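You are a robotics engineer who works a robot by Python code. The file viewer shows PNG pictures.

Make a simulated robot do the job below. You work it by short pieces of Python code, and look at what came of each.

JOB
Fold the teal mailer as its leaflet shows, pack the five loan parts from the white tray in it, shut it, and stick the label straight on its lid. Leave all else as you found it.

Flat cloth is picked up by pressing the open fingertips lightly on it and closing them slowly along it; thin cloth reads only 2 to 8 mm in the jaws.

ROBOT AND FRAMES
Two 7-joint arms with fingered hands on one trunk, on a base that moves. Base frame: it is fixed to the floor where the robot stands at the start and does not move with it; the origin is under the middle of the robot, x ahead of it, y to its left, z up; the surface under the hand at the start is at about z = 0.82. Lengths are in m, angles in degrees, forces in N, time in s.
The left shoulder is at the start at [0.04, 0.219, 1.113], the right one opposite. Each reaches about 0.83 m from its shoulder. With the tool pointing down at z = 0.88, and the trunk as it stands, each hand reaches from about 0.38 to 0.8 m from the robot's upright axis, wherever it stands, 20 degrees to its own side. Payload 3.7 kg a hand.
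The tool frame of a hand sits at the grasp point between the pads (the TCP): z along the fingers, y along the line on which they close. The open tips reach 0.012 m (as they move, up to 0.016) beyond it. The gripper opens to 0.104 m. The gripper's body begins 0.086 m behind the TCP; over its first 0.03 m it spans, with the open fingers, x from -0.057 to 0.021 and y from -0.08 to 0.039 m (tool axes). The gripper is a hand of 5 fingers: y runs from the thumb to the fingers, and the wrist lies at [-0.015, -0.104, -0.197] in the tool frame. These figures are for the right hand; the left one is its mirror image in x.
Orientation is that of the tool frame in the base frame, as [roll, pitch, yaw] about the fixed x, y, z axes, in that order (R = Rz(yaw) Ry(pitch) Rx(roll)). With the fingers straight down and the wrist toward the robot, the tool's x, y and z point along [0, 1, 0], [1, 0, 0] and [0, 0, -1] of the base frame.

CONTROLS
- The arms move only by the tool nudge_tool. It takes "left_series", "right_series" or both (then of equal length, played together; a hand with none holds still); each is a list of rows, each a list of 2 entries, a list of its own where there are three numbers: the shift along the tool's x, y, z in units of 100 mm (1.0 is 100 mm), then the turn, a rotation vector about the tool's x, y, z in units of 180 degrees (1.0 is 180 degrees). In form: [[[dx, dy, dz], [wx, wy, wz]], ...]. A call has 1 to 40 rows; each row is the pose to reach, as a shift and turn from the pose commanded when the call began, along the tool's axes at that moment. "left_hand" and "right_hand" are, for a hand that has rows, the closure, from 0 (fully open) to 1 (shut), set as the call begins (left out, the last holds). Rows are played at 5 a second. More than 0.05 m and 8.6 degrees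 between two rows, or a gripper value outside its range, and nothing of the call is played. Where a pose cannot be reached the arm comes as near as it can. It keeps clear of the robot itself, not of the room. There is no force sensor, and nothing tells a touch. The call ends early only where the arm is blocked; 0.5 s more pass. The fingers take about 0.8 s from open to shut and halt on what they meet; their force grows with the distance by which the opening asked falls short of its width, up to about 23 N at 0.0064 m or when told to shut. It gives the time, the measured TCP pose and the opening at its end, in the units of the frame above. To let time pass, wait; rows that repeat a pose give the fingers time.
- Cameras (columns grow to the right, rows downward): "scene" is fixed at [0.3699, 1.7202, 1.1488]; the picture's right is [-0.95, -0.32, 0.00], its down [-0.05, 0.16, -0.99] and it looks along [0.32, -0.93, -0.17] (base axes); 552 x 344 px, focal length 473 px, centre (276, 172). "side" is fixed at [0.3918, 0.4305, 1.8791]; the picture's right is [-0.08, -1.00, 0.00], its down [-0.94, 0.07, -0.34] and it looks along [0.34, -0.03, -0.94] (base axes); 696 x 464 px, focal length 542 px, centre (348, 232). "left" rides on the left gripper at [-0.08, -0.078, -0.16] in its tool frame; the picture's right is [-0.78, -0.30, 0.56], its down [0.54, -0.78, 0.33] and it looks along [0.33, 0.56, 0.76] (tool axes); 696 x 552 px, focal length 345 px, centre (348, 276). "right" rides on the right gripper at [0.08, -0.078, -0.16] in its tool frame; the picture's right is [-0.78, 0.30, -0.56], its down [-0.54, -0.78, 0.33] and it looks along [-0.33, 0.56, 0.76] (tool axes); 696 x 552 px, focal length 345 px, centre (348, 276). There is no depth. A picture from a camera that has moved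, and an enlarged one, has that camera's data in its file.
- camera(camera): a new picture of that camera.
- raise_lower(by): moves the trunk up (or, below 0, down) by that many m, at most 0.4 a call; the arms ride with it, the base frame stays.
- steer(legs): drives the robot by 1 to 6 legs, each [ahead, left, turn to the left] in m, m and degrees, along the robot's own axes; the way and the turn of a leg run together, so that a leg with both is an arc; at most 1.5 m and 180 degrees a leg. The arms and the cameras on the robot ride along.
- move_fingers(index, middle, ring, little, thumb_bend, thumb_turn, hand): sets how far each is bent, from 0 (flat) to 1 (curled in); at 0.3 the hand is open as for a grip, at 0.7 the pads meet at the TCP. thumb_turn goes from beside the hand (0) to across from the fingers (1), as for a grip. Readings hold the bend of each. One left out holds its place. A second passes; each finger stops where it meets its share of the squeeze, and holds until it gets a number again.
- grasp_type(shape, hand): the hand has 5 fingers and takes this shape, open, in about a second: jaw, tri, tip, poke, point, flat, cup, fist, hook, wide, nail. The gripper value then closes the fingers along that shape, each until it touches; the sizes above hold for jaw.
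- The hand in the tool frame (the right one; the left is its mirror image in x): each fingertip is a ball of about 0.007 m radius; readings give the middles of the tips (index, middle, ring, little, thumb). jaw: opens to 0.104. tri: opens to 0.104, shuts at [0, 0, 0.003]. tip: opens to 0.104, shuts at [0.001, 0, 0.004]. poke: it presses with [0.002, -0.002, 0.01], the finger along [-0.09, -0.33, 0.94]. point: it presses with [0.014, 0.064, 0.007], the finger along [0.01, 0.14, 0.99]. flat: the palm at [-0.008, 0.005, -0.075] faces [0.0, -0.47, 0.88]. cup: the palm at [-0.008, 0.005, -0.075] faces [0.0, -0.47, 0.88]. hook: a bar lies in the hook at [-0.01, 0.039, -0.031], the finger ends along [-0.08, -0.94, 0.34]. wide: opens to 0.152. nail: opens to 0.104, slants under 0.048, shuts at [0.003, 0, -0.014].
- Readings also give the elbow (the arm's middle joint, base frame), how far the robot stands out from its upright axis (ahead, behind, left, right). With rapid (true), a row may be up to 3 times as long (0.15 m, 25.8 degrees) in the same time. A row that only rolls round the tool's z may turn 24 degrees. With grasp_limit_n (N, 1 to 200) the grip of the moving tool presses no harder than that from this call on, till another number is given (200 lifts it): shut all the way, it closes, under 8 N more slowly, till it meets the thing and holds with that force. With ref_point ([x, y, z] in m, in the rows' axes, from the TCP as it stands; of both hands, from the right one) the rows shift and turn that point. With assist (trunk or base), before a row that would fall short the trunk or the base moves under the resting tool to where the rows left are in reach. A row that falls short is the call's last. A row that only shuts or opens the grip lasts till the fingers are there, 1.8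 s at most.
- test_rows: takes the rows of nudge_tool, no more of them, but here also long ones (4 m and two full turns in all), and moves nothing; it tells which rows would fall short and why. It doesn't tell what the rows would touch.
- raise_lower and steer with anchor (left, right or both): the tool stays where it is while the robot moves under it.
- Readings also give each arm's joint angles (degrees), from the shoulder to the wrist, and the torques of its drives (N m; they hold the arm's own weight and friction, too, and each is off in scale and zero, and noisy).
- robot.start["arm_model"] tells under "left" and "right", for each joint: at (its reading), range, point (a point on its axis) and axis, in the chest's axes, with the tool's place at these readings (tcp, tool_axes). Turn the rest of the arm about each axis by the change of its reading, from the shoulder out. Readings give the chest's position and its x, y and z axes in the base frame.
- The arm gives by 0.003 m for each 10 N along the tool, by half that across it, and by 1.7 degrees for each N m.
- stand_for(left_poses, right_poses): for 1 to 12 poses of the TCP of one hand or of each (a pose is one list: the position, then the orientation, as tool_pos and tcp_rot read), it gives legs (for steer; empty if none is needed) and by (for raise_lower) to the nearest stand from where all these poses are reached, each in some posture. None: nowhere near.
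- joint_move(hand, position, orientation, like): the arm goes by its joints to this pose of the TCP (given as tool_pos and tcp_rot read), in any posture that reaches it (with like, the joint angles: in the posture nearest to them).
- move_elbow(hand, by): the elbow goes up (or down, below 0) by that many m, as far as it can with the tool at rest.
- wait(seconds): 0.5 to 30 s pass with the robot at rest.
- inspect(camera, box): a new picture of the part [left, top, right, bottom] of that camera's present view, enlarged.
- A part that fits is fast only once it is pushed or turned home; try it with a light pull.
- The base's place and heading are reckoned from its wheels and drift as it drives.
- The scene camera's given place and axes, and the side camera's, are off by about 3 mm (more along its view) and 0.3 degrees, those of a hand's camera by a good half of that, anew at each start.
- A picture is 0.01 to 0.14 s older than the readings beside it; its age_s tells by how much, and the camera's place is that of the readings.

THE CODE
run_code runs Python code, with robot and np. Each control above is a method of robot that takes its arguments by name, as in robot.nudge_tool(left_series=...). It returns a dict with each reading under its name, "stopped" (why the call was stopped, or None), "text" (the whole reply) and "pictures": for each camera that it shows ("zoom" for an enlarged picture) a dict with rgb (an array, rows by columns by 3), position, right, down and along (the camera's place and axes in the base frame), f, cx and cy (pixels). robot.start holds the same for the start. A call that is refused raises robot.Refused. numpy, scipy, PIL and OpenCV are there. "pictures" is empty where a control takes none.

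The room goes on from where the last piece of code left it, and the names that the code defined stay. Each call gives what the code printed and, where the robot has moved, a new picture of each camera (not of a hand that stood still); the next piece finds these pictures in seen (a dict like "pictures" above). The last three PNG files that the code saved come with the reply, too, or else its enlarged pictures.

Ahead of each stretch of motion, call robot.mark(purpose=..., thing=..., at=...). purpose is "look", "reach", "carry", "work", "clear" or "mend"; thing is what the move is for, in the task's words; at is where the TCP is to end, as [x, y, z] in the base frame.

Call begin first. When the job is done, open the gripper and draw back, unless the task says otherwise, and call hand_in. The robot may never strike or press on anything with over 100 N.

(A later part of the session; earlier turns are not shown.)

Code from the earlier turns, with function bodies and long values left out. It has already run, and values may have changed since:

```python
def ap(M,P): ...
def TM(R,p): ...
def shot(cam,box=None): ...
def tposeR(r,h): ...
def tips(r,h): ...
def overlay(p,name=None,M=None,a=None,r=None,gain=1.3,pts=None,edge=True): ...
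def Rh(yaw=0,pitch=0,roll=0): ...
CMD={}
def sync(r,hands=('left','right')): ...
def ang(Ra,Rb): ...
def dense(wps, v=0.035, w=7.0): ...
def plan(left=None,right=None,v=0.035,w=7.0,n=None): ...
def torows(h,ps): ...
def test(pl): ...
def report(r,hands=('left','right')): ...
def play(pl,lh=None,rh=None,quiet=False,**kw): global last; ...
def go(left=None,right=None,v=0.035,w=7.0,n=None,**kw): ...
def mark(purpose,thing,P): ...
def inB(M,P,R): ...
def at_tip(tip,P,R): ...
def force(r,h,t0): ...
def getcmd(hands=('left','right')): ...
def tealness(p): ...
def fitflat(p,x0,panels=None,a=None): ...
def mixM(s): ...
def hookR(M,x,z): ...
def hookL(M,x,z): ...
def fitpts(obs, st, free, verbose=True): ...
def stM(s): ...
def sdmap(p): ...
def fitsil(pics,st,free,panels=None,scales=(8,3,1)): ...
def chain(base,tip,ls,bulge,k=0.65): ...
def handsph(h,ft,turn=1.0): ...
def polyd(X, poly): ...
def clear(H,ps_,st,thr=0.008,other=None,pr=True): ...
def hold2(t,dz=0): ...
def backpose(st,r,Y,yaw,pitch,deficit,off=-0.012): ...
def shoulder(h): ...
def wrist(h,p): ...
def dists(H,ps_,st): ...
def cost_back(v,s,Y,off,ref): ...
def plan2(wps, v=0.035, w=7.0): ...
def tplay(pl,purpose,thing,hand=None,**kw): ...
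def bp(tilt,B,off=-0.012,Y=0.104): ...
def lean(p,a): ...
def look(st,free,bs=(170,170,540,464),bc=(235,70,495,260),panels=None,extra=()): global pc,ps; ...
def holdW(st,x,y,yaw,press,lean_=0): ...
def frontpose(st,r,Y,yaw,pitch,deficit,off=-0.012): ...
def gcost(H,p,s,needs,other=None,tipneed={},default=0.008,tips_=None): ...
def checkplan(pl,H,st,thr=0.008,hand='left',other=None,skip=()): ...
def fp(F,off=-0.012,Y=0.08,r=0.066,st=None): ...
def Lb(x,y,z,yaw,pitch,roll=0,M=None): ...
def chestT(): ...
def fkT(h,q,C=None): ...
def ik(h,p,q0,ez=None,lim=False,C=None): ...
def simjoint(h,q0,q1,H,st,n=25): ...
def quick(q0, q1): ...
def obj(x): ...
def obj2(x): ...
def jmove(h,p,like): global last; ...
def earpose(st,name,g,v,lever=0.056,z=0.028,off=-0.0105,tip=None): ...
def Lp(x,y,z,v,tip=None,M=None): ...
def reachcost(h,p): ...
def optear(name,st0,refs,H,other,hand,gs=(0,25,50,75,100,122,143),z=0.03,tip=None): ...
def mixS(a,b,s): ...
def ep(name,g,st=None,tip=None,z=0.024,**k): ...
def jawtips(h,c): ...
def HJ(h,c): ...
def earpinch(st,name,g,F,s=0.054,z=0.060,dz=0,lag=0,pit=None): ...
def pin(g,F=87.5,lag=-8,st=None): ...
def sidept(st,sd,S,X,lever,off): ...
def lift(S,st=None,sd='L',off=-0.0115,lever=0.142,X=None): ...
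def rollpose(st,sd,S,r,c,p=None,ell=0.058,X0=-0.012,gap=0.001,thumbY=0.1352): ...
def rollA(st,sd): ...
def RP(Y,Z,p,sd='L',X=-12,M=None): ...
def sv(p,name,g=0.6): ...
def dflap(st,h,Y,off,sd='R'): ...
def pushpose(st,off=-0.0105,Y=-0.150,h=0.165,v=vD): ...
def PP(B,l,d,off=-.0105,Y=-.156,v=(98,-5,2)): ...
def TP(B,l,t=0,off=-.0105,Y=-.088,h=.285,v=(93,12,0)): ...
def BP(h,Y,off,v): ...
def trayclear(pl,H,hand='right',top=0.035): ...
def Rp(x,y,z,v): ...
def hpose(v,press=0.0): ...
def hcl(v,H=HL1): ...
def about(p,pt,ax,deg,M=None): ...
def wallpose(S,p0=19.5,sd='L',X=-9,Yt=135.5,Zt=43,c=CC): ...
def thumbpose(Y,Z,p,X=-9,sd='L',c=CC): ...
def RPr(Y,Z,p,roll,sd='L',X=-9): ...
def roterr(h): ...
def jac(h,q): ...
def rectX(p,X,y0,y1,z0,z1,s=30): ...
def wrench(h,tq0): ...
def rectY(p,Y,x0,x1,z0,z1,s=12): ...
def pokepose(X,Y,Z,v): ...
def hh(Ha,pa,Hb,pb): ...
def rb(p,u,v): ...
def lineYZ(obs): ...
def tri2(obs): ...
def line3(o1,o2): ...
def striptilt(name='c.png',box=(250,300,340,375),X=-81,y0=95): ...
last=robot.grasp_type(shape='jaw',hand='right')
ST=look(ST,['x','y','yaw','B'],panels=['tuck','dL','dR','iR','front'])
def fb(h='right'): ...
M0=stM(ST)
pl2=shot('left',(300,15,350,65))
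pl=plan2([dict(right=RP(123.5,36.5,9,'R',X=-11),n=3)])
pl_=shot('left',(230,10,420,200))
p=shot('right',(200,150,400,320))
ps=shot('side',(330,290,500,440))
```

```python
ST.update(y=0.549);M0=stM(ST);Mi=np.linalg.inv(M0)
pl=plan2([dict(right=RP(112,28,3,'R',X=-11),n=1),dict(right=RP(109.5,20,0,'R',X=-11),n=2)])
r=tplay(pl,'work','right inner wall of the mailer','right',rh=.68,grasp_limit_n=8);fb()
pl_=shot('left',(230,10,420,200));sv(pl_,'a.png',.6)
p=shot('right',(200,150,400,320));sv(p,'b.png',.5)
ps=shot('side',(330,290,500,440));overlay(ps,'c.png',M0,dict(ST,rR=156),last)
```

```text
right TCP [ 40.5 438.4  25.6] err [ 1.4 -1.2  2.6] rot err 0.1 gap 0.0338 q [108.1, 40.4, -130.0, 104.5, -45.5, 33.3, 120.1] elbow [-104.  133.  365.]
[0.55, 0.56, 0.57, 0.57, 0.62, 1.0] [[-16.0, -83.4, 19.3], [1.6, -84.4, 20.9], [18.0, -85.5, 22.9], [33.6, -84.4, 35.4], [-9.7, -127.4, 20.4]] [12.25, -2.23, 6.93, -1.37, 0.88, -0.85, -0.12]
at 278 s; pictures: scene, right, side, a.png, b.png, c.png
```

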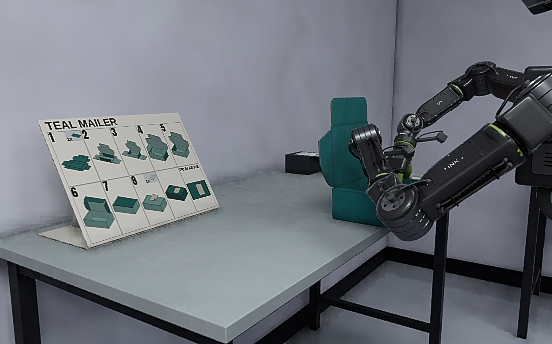

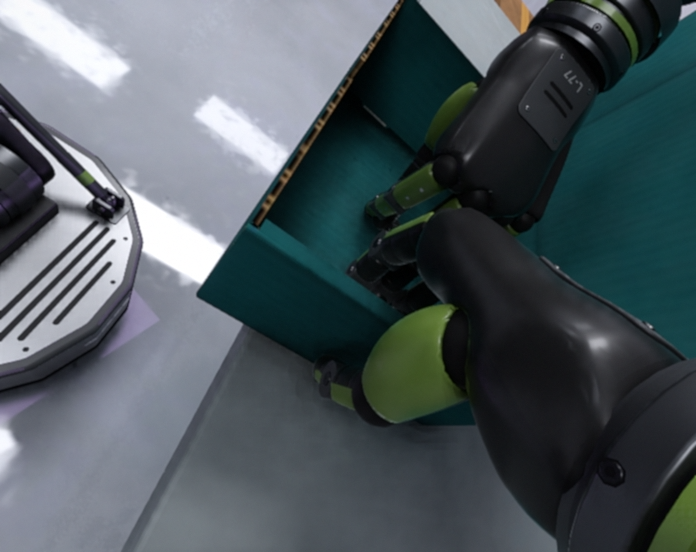

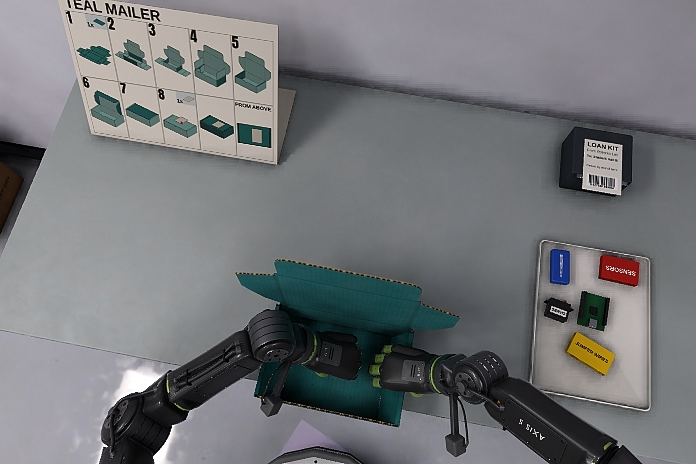

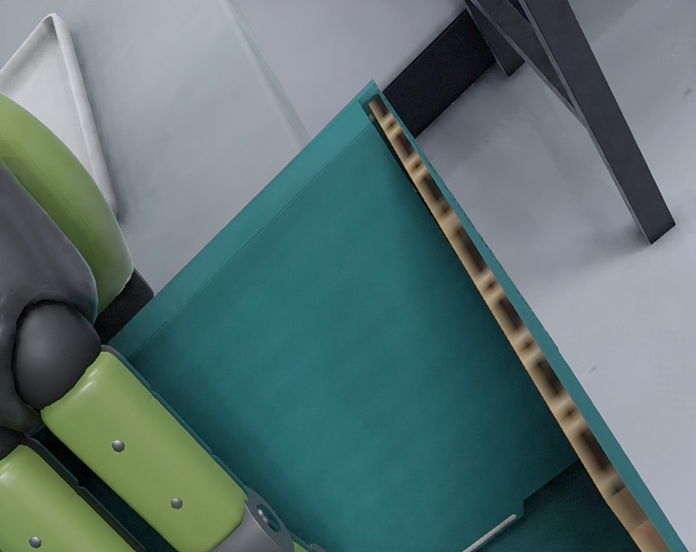

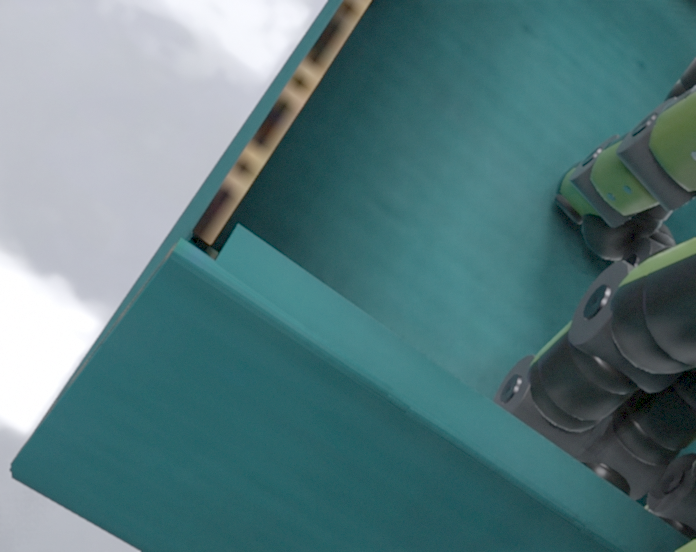

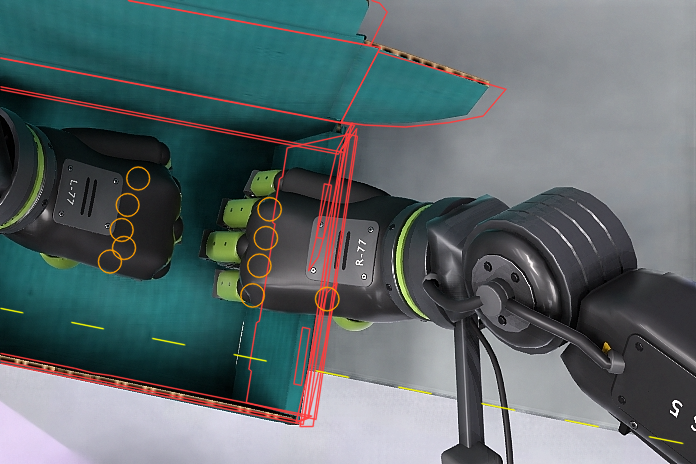

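```python
s=look(dict(ST,y=.556,SR=90,rR=158),['x','y','yaw','B'],panels=['tuck','dL','dR','front'])
ST.update({k:s[k] for k in('x','y','yaw','B')});M0=stM(ST);Mi=np.linalg.inv(M0);fb()
Pc=ap(Mi,CMD['right'][0])*1e3;print(Pc)
pl=plan2([dict(right=RP(122.5,23.5,2,'R',X=Pc[0]),n=3)])
r=tplay(pl,'work','right inner wall of the mailer','right',rh=1.0,grasp_limit_n=200);fb()
pl_=shot('left',(230,10,420,230));sv(pl_,'a.png',.6)
p=shot('right',(200,150,400,320));sv(p,'b.png',.5)
ps=shot('side',(330,290,500,440));overlay(ps,'c.png',M0,dict(ST,rR=180),last)
```

```text
{'x': 0.0512, 'y': 0.5575, 'yaw': -0.4, 'B': 86.0} inliers 108
[0.55, 0.56, 0.57, 0.57, 0.62, 1.0] [[-16.4, -91.9, 19.3], [1.2, -92.9, 20.9], [17.6, -93.9, 22.9], [33.2, -92.6, 35.4], [-9.9, -135.9, 20.4]] [12.25, -2.23, 6.93, -1.37, 0.88, -0.85, -0.12]
[ -11.2809 -118.0545   20.    ]
right TCP [ 40.9 433.7  25.6] err [ 1.9 -1.4 -0.9] rot err 0.2 gap 0.0228 q [107.1, 42.7, -128.9, 104.9, -44.7, 33.5, 118.1] elbow [-112.  123.  360.]
[0.6, 0.6, 0.61, 0.62, 0.64, 1.0] [[-16.0, -104.0, 19.0], [1.4, -102.6, 19.6], [17.2, -103.9, 23.3], [32.7, -104.3, 34.9], [-10.7, -135.3, 20.6]] [15.52, -0.8, 8.18, -1.61, 1.01, -0.6, -0.03]
at 280 s; pictures: scene, right, side, a.png, b.png, c.png
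```

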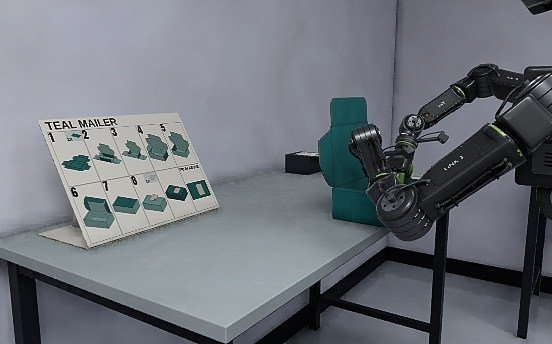

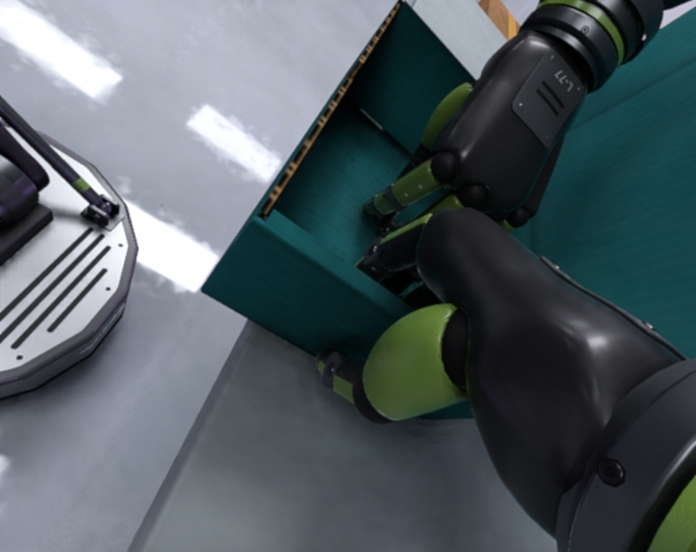

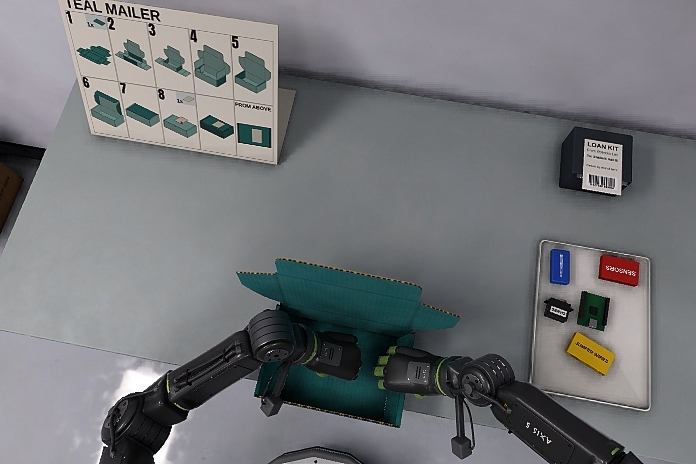

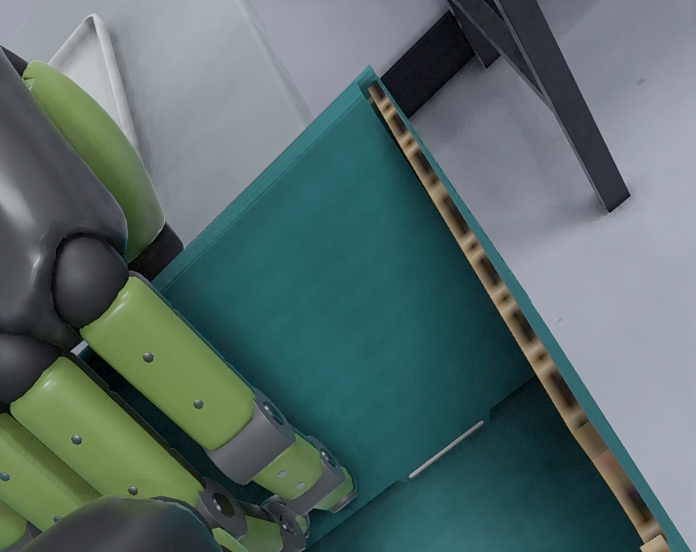

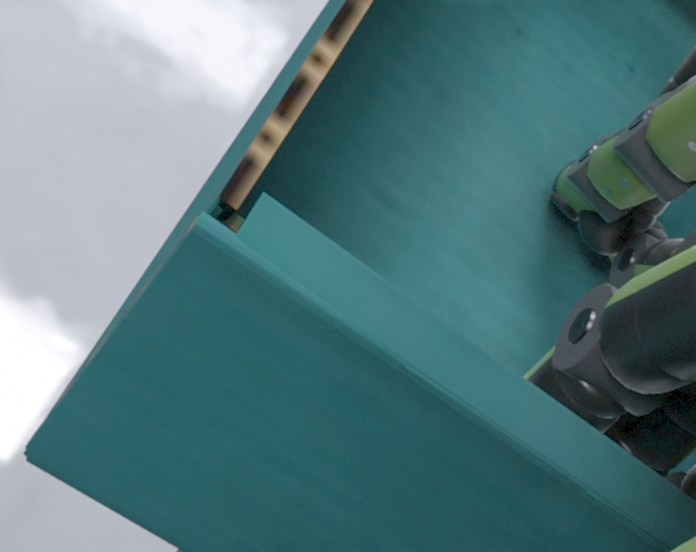

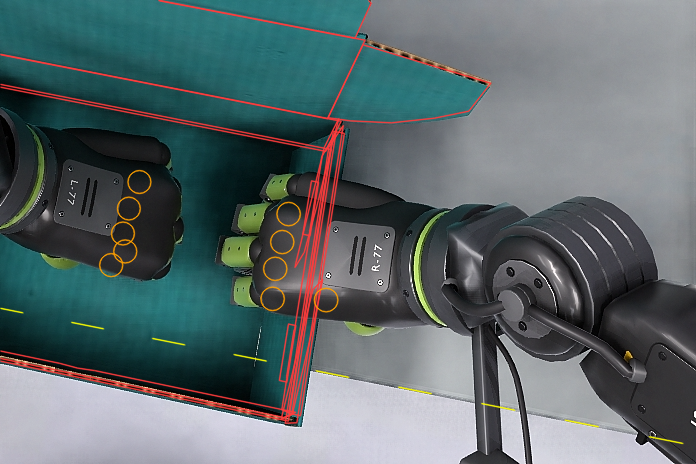

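```python
mark('work','right inner wall of the mailer',CMD['right'][0])
last=robot.move_fingers(thumb_bend=0.85,hand='right');fb();report(last,['right'])
Pc=ap(Mi,CMD['right'][0])*1e3
L2=(CMD['left'][0]+[0,0,-.008],CMD['left'][1])
pl=plan2([dict(left=L2,n=2),dict(right=RP(128,23,3,'R',X=Pc[0]),n=2),dict(right=RP(135,23,4,'R',X=Pc[0]),n=2)])
r=tplay(pl,'work','right inner wall of the mailer','right');fb()
pl_=shot('left',(230,10,420,230));sv(pl_,'a.png',.6)
p=shot('right',(200,150,400,320));sv(p,'b.png',.5)
ps=shot('side',(330,290,500,440));overlay(ps,'c.png',M0,dict(ST,rR=180),last)
```

```text
[0.62, 0.61, 0.62, 0.62, 0.68, 1.0] [[-17.8, -104.7, 20.8], [-0.3, -103.5, 21.9], [14.9, -104.4, 25.5], [30.5, -102.5, 36.5], [-12.0, -134.8, 19.9]] [13.81, -0.69, 6.56, -2.49, 0.53, -0.62, -0.15]
right TCP [ 38.8 435.4  27.3] err [-0.2  0.3  0.8] rot err 0.4 gap 0.0168 q [107.5, 42.6, -129.0, 105.0, -44.8, 33.6, 118.4] elbow [-109.  124.  364.]
left TCP [ 45.1 549.7  13.8] err [ 1.7 -1.8 11.8] rot err 0.7 gap 0.0 q [44.0, 19.9, -44.5, 100.2, 68.8, -84.6, -33.1] elbow [-118.  861.   94.]
right TCP [ 38.7 427.1  26.1] err [-0.2  4.6  0.1] rot err 0.3 gap 0.0131 q [105.2, 45.9, -126.9, 104.5, -43.2, 34.9, 114.2] elbow [-120.  112.  349.]
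[0.6, 0.6, 0.61, 0.62, 0.72, 1.0] [[-17.3, -110.5, 19.6], [-0.7, -109.5, 22.0], [15.4, -110.7, 24.4], [30.5, -111.3, 36.2], [-10.6, -138.3, 17.8]] [12.61, 1.83, 4.28, -4.2, -0.32, 0.67, -0.25]
at 282 s; pictures: scene, right, side, a.png, b.png, c.png
```

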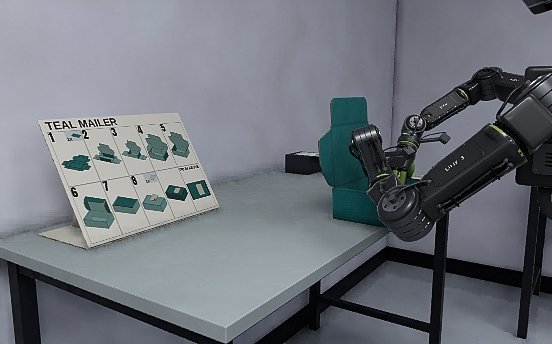

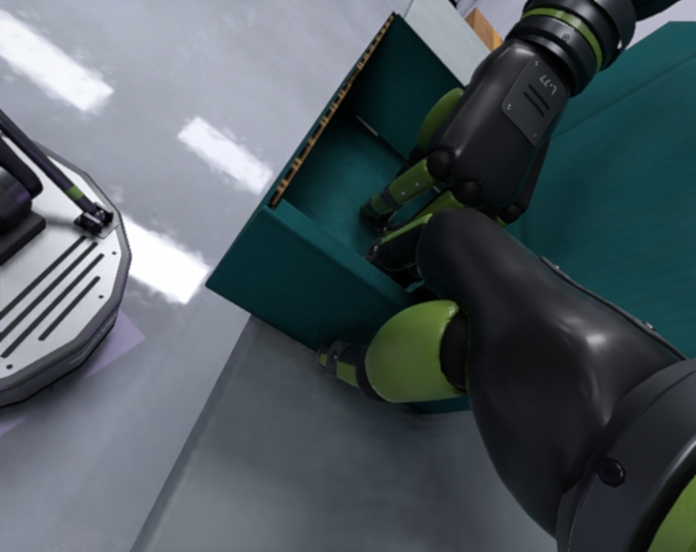

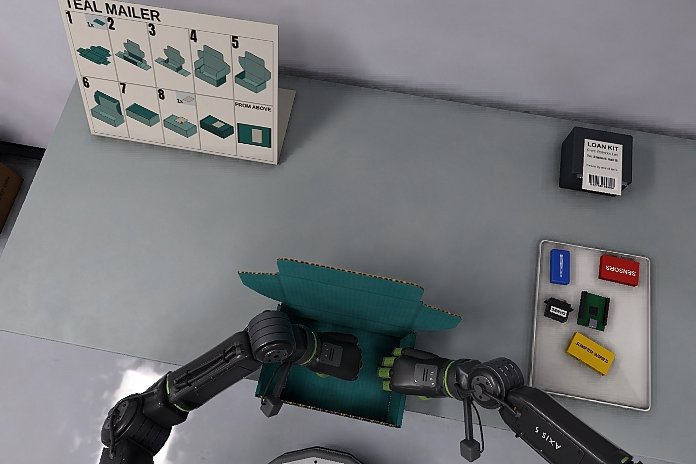

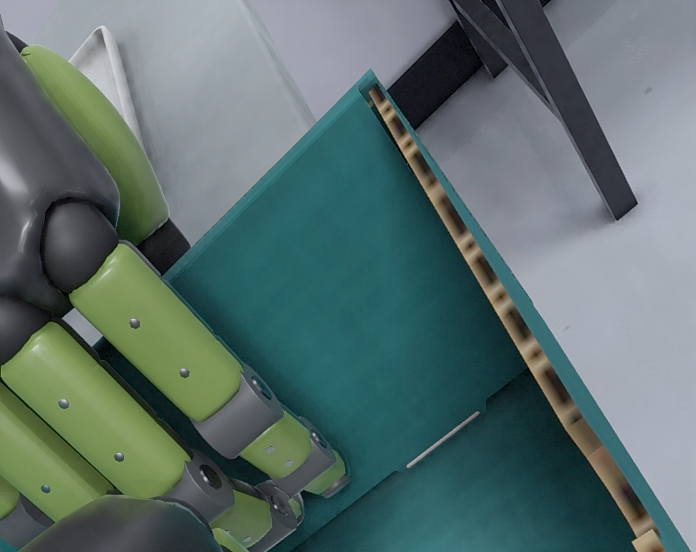

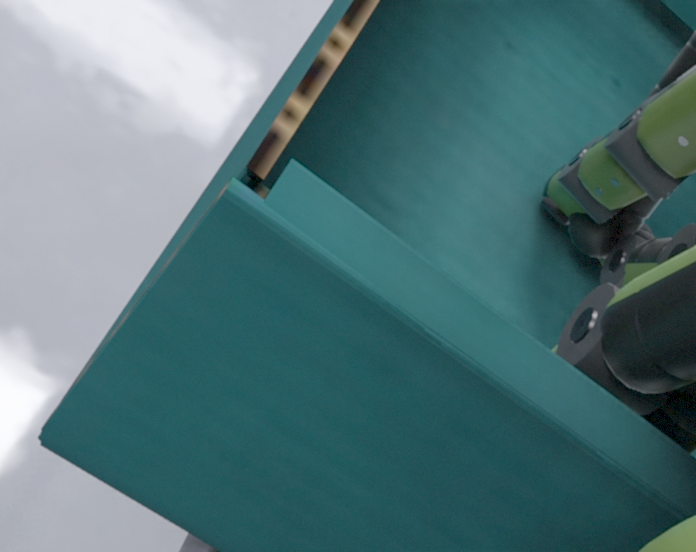

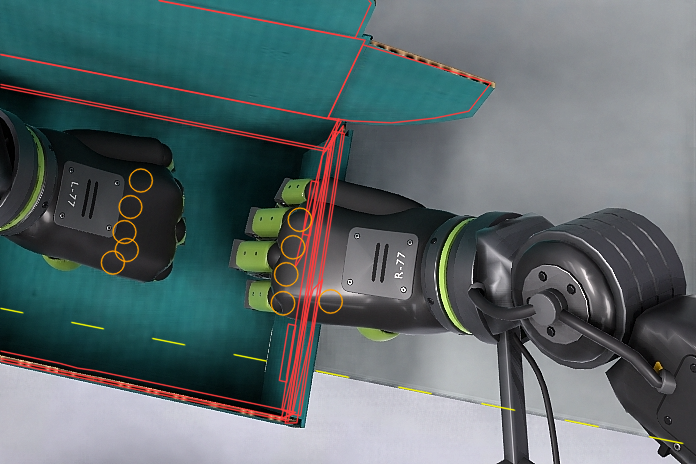

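```python
pl=plan2([dict(right=RP(140,23.5,6,'R',X=Pc[0]),n=2),dict(right=RP(144,23.5,7,'R',X=Pc[0]),n=2)])
r=tplay(pl,'work','right inner wall of the mailer','right');fb();report(last,['left'])
pl_=shot('left',(230,10,420,230));sv(pl_,'a.png',.6)
p=shot('right',(200,150,400,320));sv(p,'b.png',.5)
ps=shot('side',(330,290,500,440));overlay(ps,'c.png',M0,dict(ST,rR=180),last)
```

```text
right TCP [ 38.9 419.3  26.3] err [ 0.1  5.7 -0.2] rot err 0.3 gap 0.0076 q [102.4, 49.0, -124.4, 103.5, -40.7, 36.9, 109.5] elbow [-126.  100.  338.]
[0.61, 0.6, 0.61, 0.61, 0.71, 1.0] [[-17.1, -118.1, 20.8], [-0.5, -117.2, 23.2], [17.6, -118.4, 26.1], [31.8, -118.6, 37.6], [-11.0, -139.7, 20.5]] [13.7, 2.59, 5.31, -3.79, 0.01, 0.4, -0.17]
left TCP [ 44.8 548.9  11.7] err [ 1.4 -2.6  9.7] rot err 0.9 gap 0.0 q [44.0, 19.8, -44.5, 100.3, 68.9, -84.4, -33.2] elbow [-116.  857.   95.]
at 284 s; pictures: scene, right, side, a.png, b.png, c.png
```

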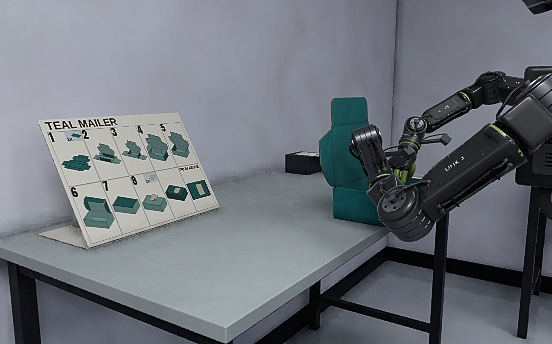

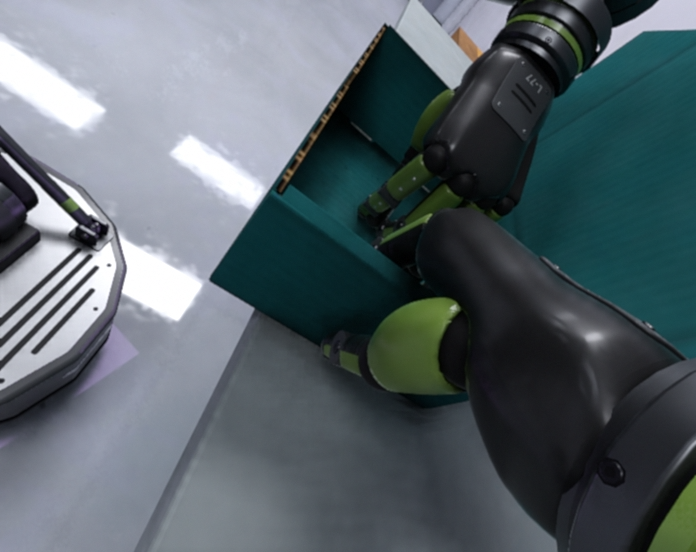

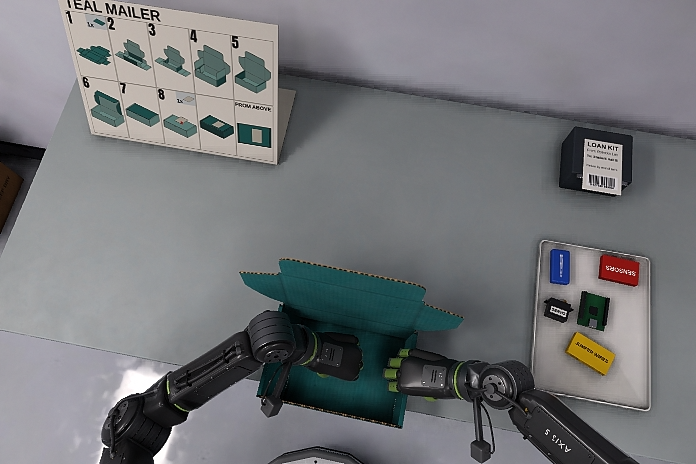

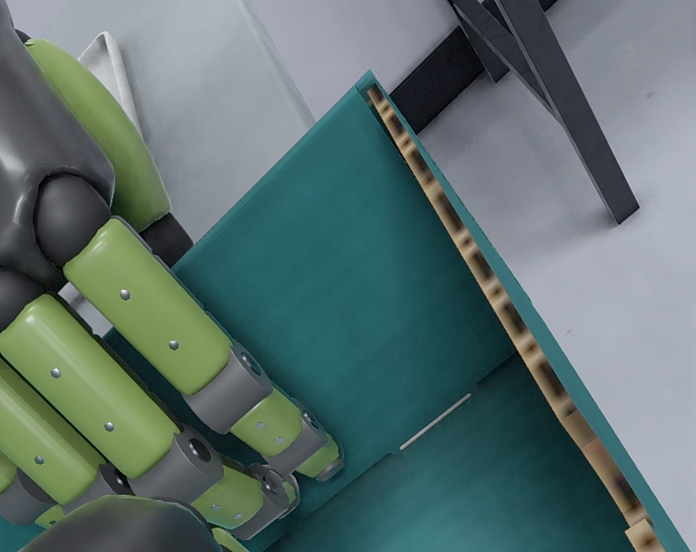

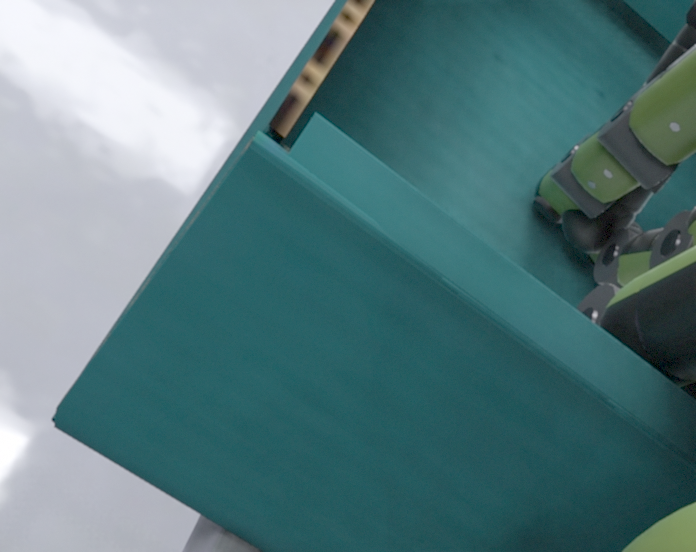

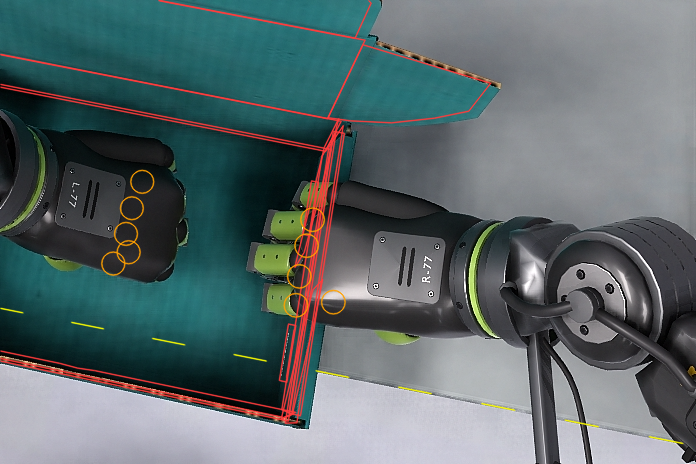

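```python
pl_=shot('left',(325,145,395,205));sv(pl_,'a.png',.45)
p=shot('right',(335,105,395,160));sv(p,'b.png',.45)
p=shot('right',(255,165,305,210));sv(p,'c.png',.45)
```

```text
at 284 s; pictures: a.png, b.png, c.png
```

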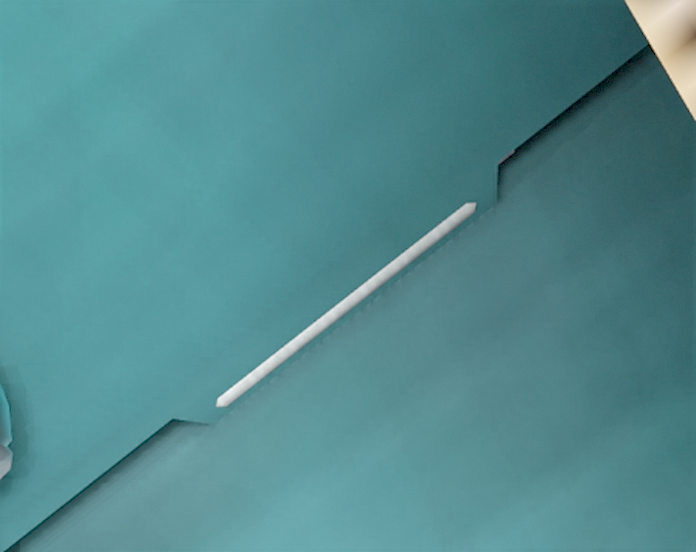

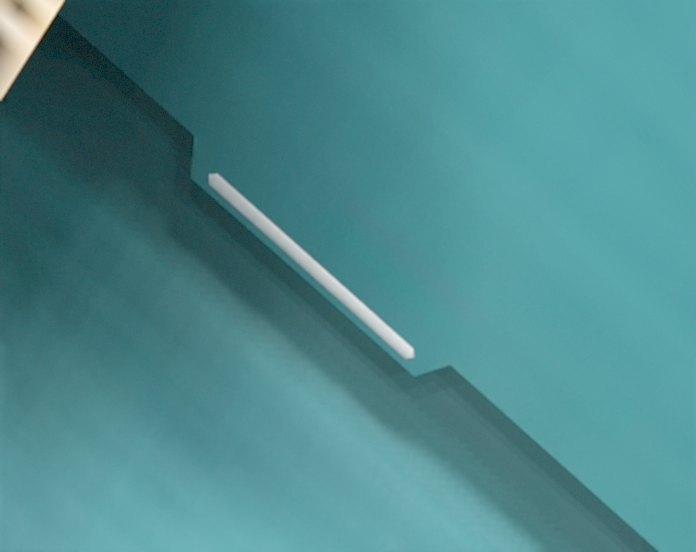

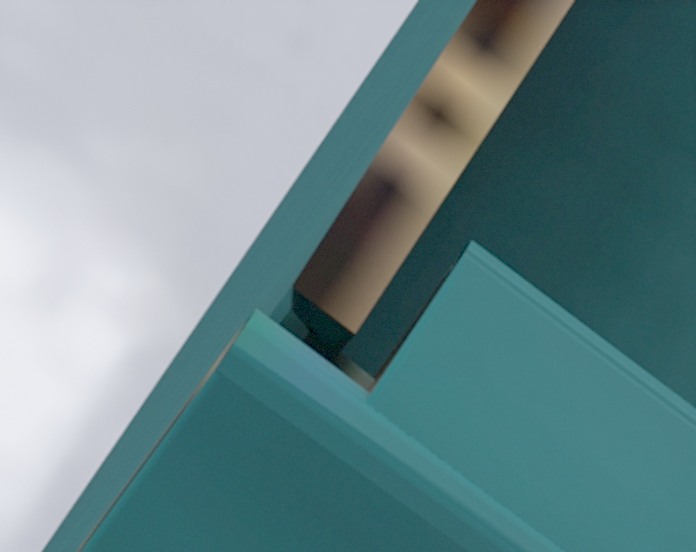

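```python
pl=plan2([dict(right=RP(149.5,23.5,7,'R',X=Pc[0]),n=3)])
r=tplay(pl,'work','right inner wall of the mailer','right');fb();report(last,['left'])
pl_=shot('left',(320,135,390,195));sv(pl_,'a.png',.45)
p=shot('right',(330,110,440,220));sv(p,'b.png',.45)
p=shot('right',(255,165,305,210));sv(p,'c.png',.45)
```

```text
right TCP [ 38.4 414.3  26.6] err [-0.4  6.2  0.1] rot err 0.4 gap 0.0055 q [102.4, 49.6, -124.3, 103.4, -40.6, 37.5, 108.9] elbow [-133.   96.  336.]
[0.61, 0.6, 0.61, 0.61, 0.7, 1.0] [[-17.3, -123.5, 22.7], [-0.4, -122.2, 23.4], [17.1, -123.4, 26.3], [31.3, -123.6, 37.8], [-12.6, -142.6, 20.9]] [13.62, 4.26, 4.54, -5.26, -0.51, 0.58, -0.17]
left TCP [ 44.9 548.9  11.7] err [ 1.5 -2.6  9.7] rot err 1.0 gap 0.0 q [44.0, 19.8, -44.5, 100.3, 68.9, -84.4, -33.2] elbow [-116.  857.   95.]
at 285 s; pictures: scene, right, side, a.png, b.png, c.png
```

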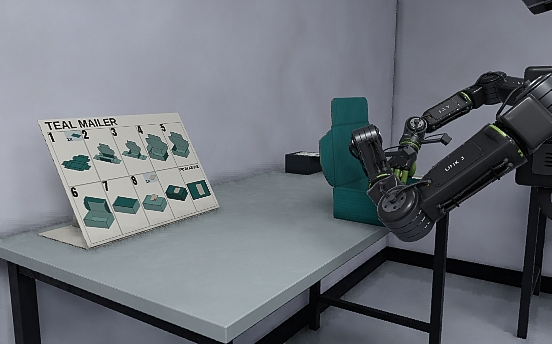

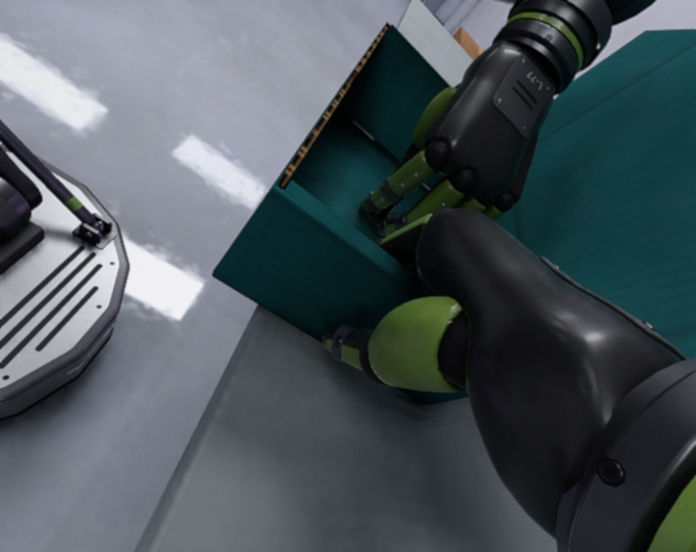

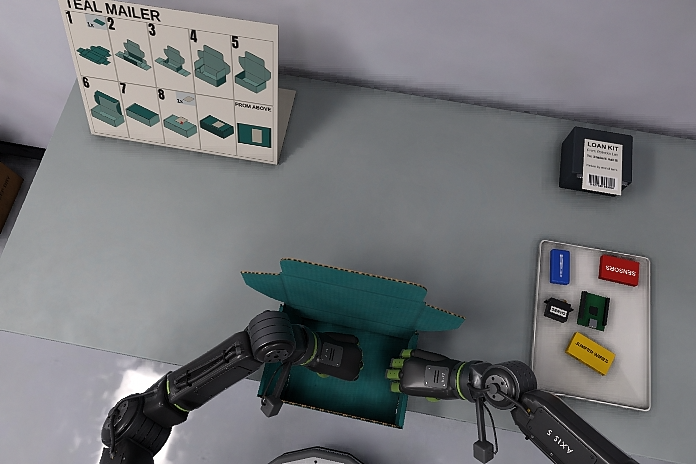

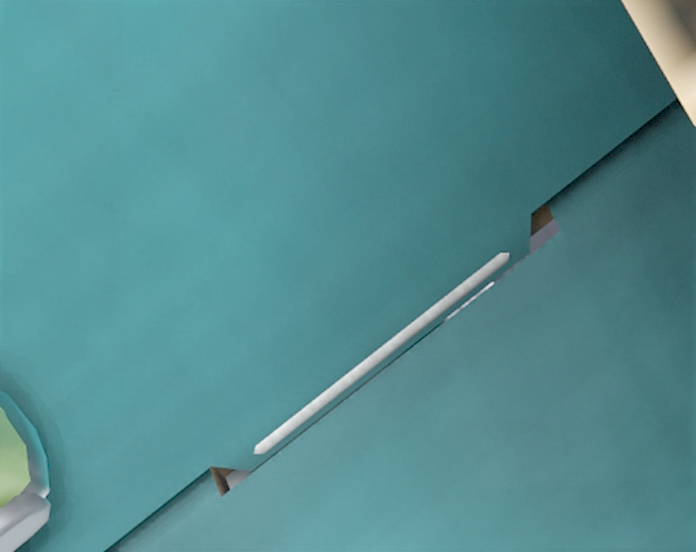

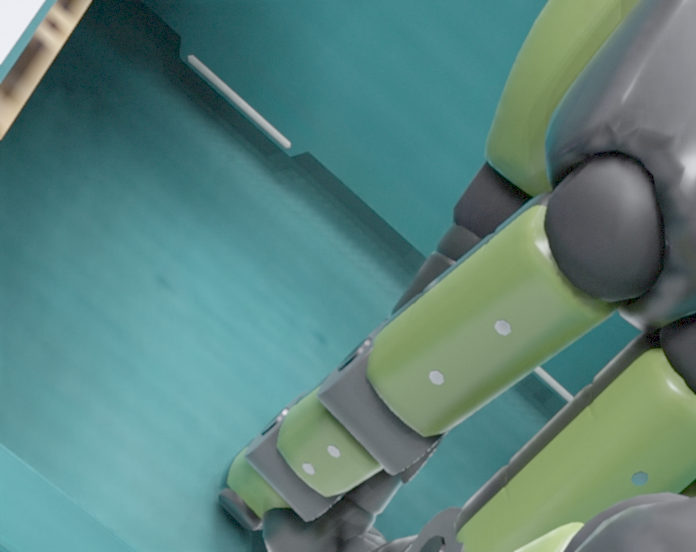

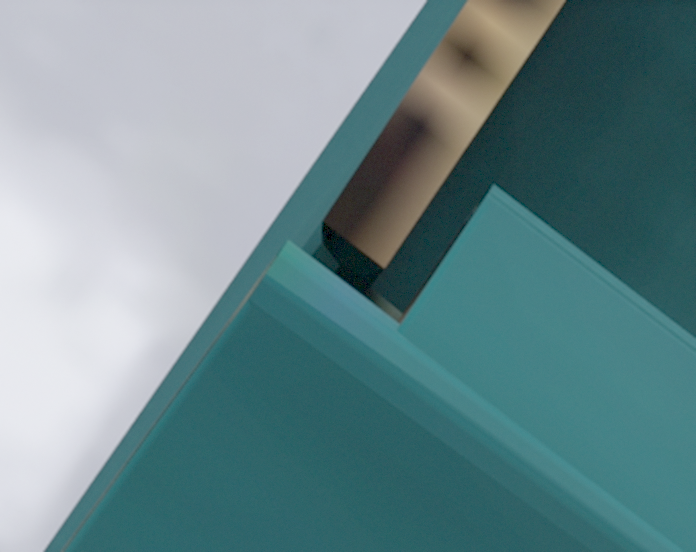

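```python
pl=plan2([dict(right=RP(147,20,0,'R',X=Pc[0]),n=2),dict(right=RP(145,15,-7,'R',X=Pc[0]),n=2)])
r=tplay(pl,'work','right inner wall of the mailer','right');fb();report(last,['left'])
pl_=shot('left',(320,135,390,195));sv(pl_,'a.png',.45)
p=shot('right',(310,70,450,210));sv(p,'b.png',.45)
pl_=shot('left',(300,10,360,70));sv(pl_,'c.png',.45)
```

```text
right TCP [ 37.5 417.   26.2] err [-1.3  4.4  8.2] rot err 1.0 gap 0.0048 q [109.2, 41.6, -128.5, 105.5, -55.7, 38.4, 129.4] elbow [-106.  126.  366.]
[0.63, 0.61, 0.62, 0.62, 0.7, 1.0] [[-18.8, -123.2, 18.2], [-1.2, -122.9, 17.8], [15.5, -121.1, 22.3], [29.4, -119.7, 33.5], [-13.7, -141.8, 20.6]] [9.26, 0.75, 0.46, -3.83, -1.3, 0.81, -0.32]
left TCP [ 44.8 548.9  11.7] err [ 1.4 -2.6  9.7] rot err 0.9 gap 0.0 q [44.2, 19.8, -44.4, 100.3, 68.9, -84.6, -33.1] elbow [-118.  861.   91.]
at 286 s; pictures: scene, right, side, a.png, b.png, c.png
```

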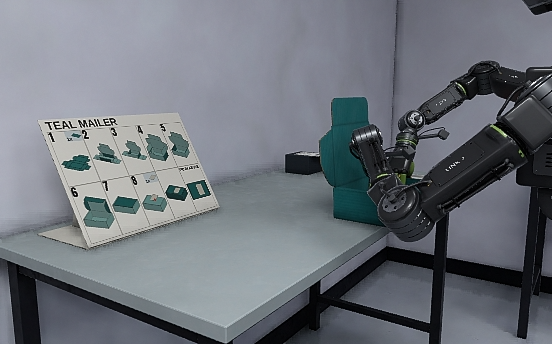

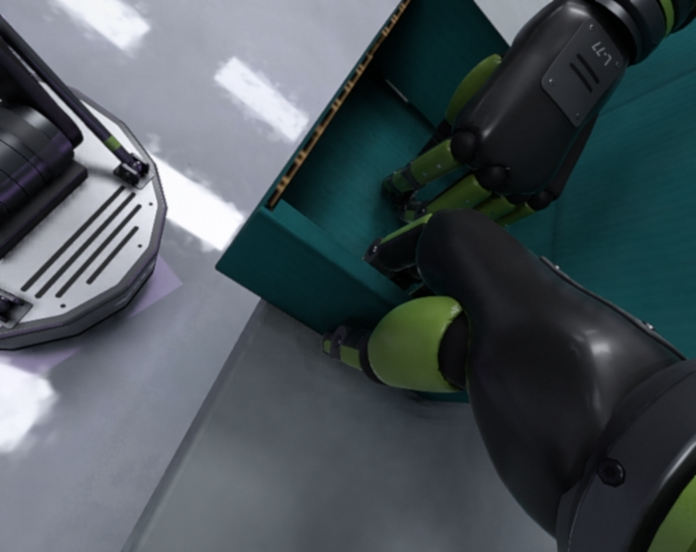

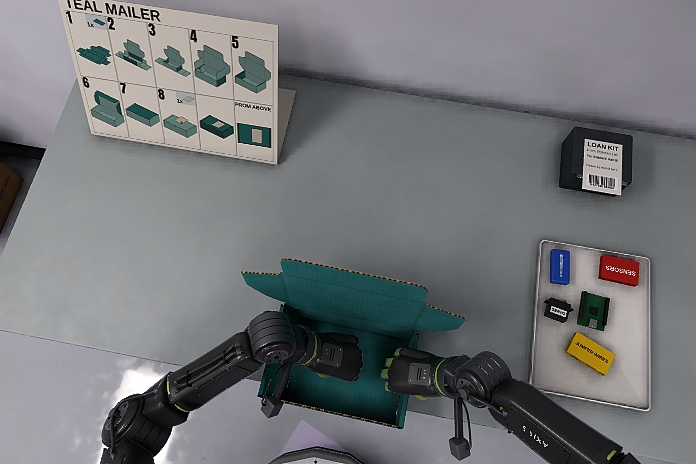

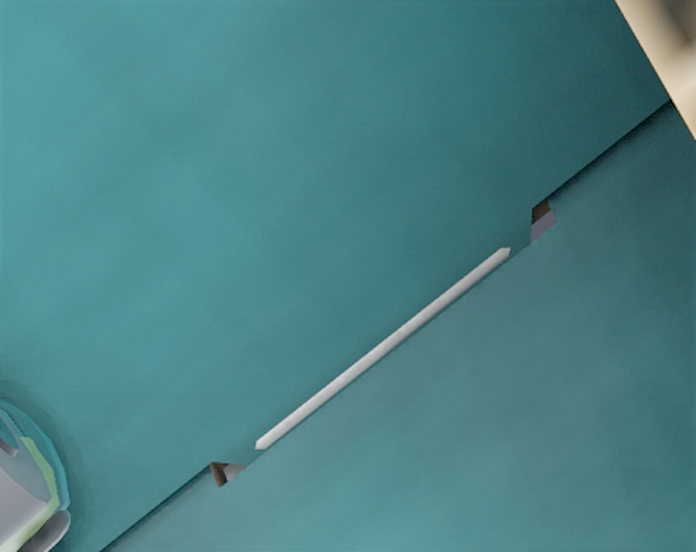

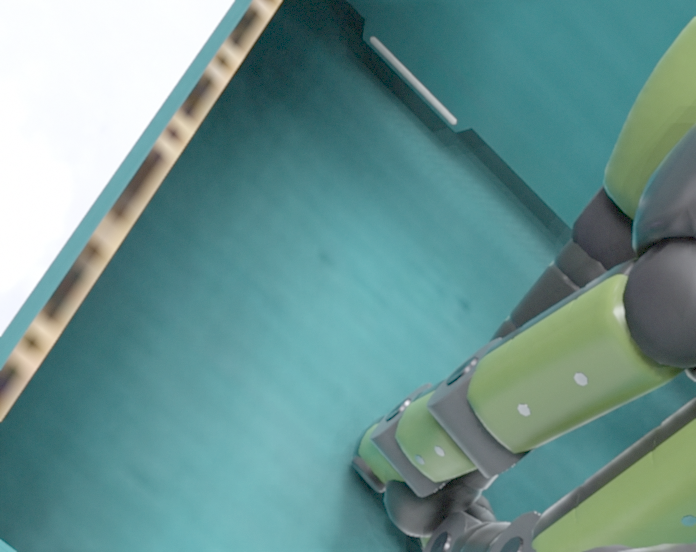

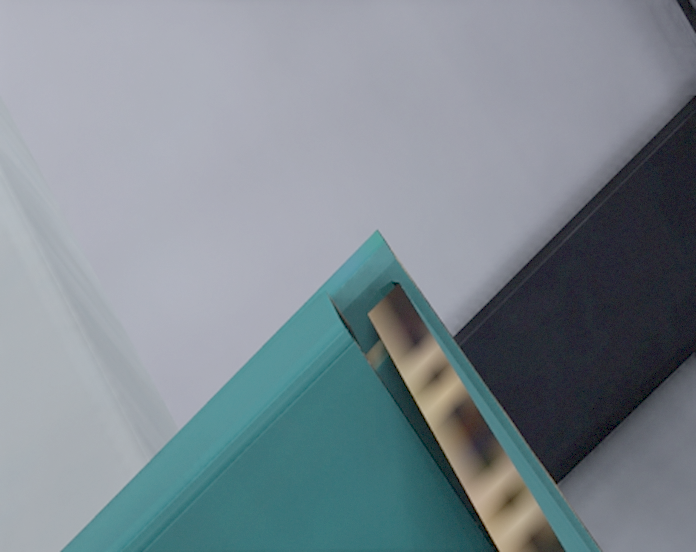

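```python
p=RP(144,6,-11,'R',X=Pc[0])
HRn=handsph('right',np.array(last['right_fingertips']));HLn=handsph('left',np.array(last['left_fingertips']))
print(hh(HRn,RP(140,22,-11,'R',X=Pc[0]),HLn,tposeR(last,'left')))
pl=plan2([dict(right=p,n=3)])
r=tplay(pl,'work','right inner wall of the mailer','right');fb();report(last,['left'])
pl_=shot('left',(320,135,390,195));sv(pl_,'a.png',.45)
pl_=shot('left',(300,10,360,70));sv(pl_,'c.png',.45)
```

```text
(np.float64(24.6), 'mid1', 'mid2')
right TCP [ 39.2 417.7  17.8] err [0.3 4.1 8.8] rot err 1.2 gap 0.0046 q [108.4, 39.3, -127.9, 105.1, -60.9, 39.8, 135.3] elbow [-100.  137.  366.]
[0.64, 0.62, 0.63, 0.62, 0.32, 1.0] [[-16.9, -122.4, 9.4], [0.5, -122.6, 8.2], [17.0, -121.9, 12.9], [31.2, -118.6, 23.6], [-11.3, -142.2, 11.6]] [7.13, -0.47, -0.71, -2.59, -0.99, 0.93, -0.34]
left TCP [ 44.7 548.9  11.7] err [ 1.3 -2.6  9.7] rot err 1.1 gap 0.0 q [44.2, 19.8, -44.4, 100.3, 68.9, -84.6, -33.0] elbow [-118.  861.   91.]
at 287 s; pictures: scene, right, side, a.png, c.png
```

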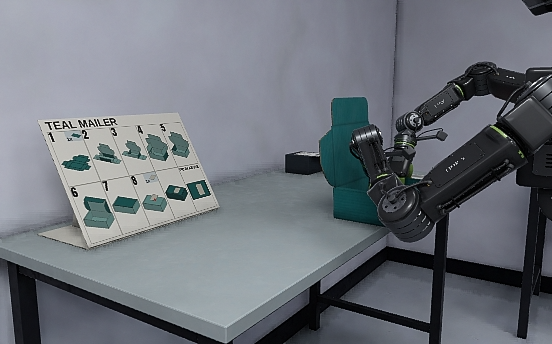

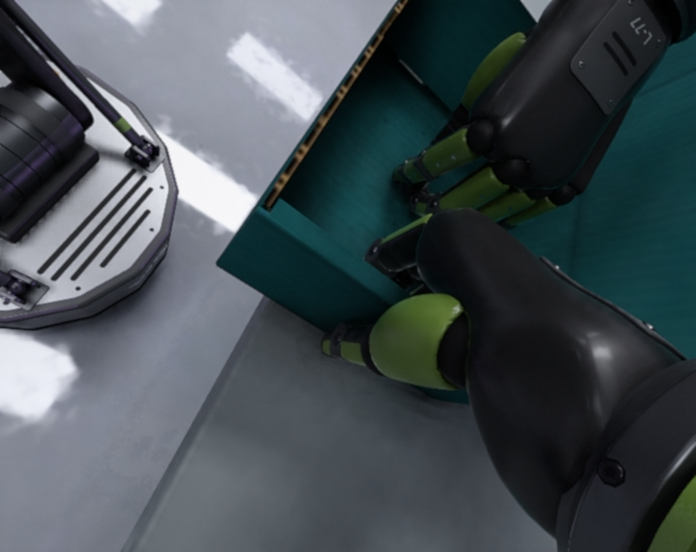

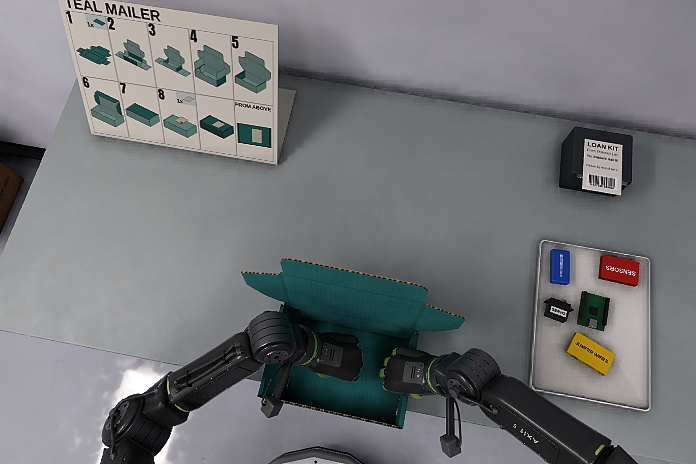

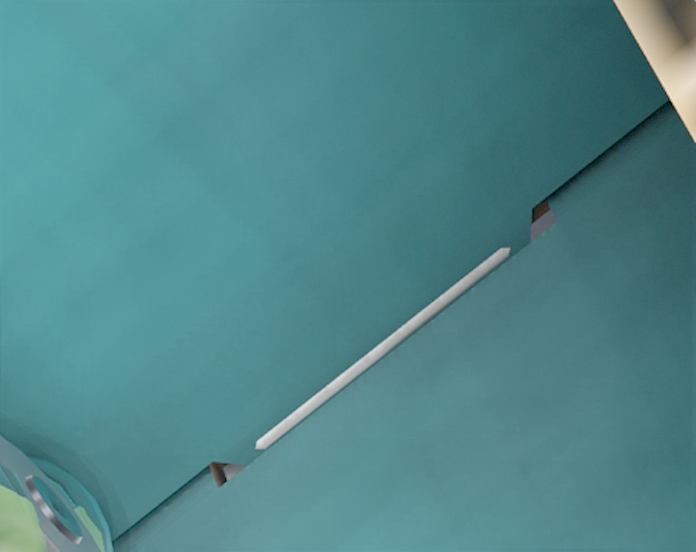

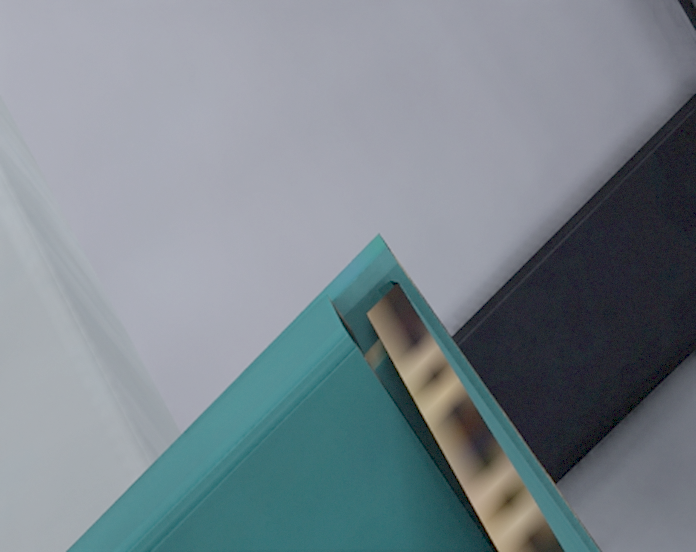

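```python
L3=(CMD['left'][0]+[0,0,.006],CMD['left'][1])
pl=plan2([dict(right=RP(131.5,22,-3,'R',X=Pc[0]),left=L3,n=3)])
r=tplay(pl,'clear','right side wall of the mailer','right',rh=0.76);fb()
pl_=shot('left',(320,135,390,195));sv(pl_,'a.png',.45)
p=shot('right',(310,70,450,210));sv(p,'b.png',.45)
pl_=shot('left',(300,10,360,70));sv(pl_,'c.png',.45)
```

```text
left TCP [ 42.2 549.1  12. ] err [-1.2 -2.4  4. ] rot err 0.4 gap 0.0 q [44.4, 20.0, -44.5, 100.6, 69.0, -85.2, -32.5] elbow [-117.  863.   92.]
right TCP [ 38.6 426.1  24. ] err [-0.3 -0.  -1. ] rot err 0.1 gap 0.027 q [104.9, 43.6, -123.5, 105.2, -56.4, 39.0, 128.8] elbow [-109.  120.  349.]
[0.59, 0.6, 0.61, 0.6, 0.6, 1.0] [[-17.8, -111.2, 15.6], [-0.4, -111.4, 16.4], [15.7, -111.7, 19.5], [31.8, -108.7, 31.5], [-11.4, -152.4, 19.1]] [12.85, -0.84, 6.58, -2.45, 0.48, -0.38, -0.14]
at 288 s; pictures: scene, right, side, a.png, b.png, c.png
```

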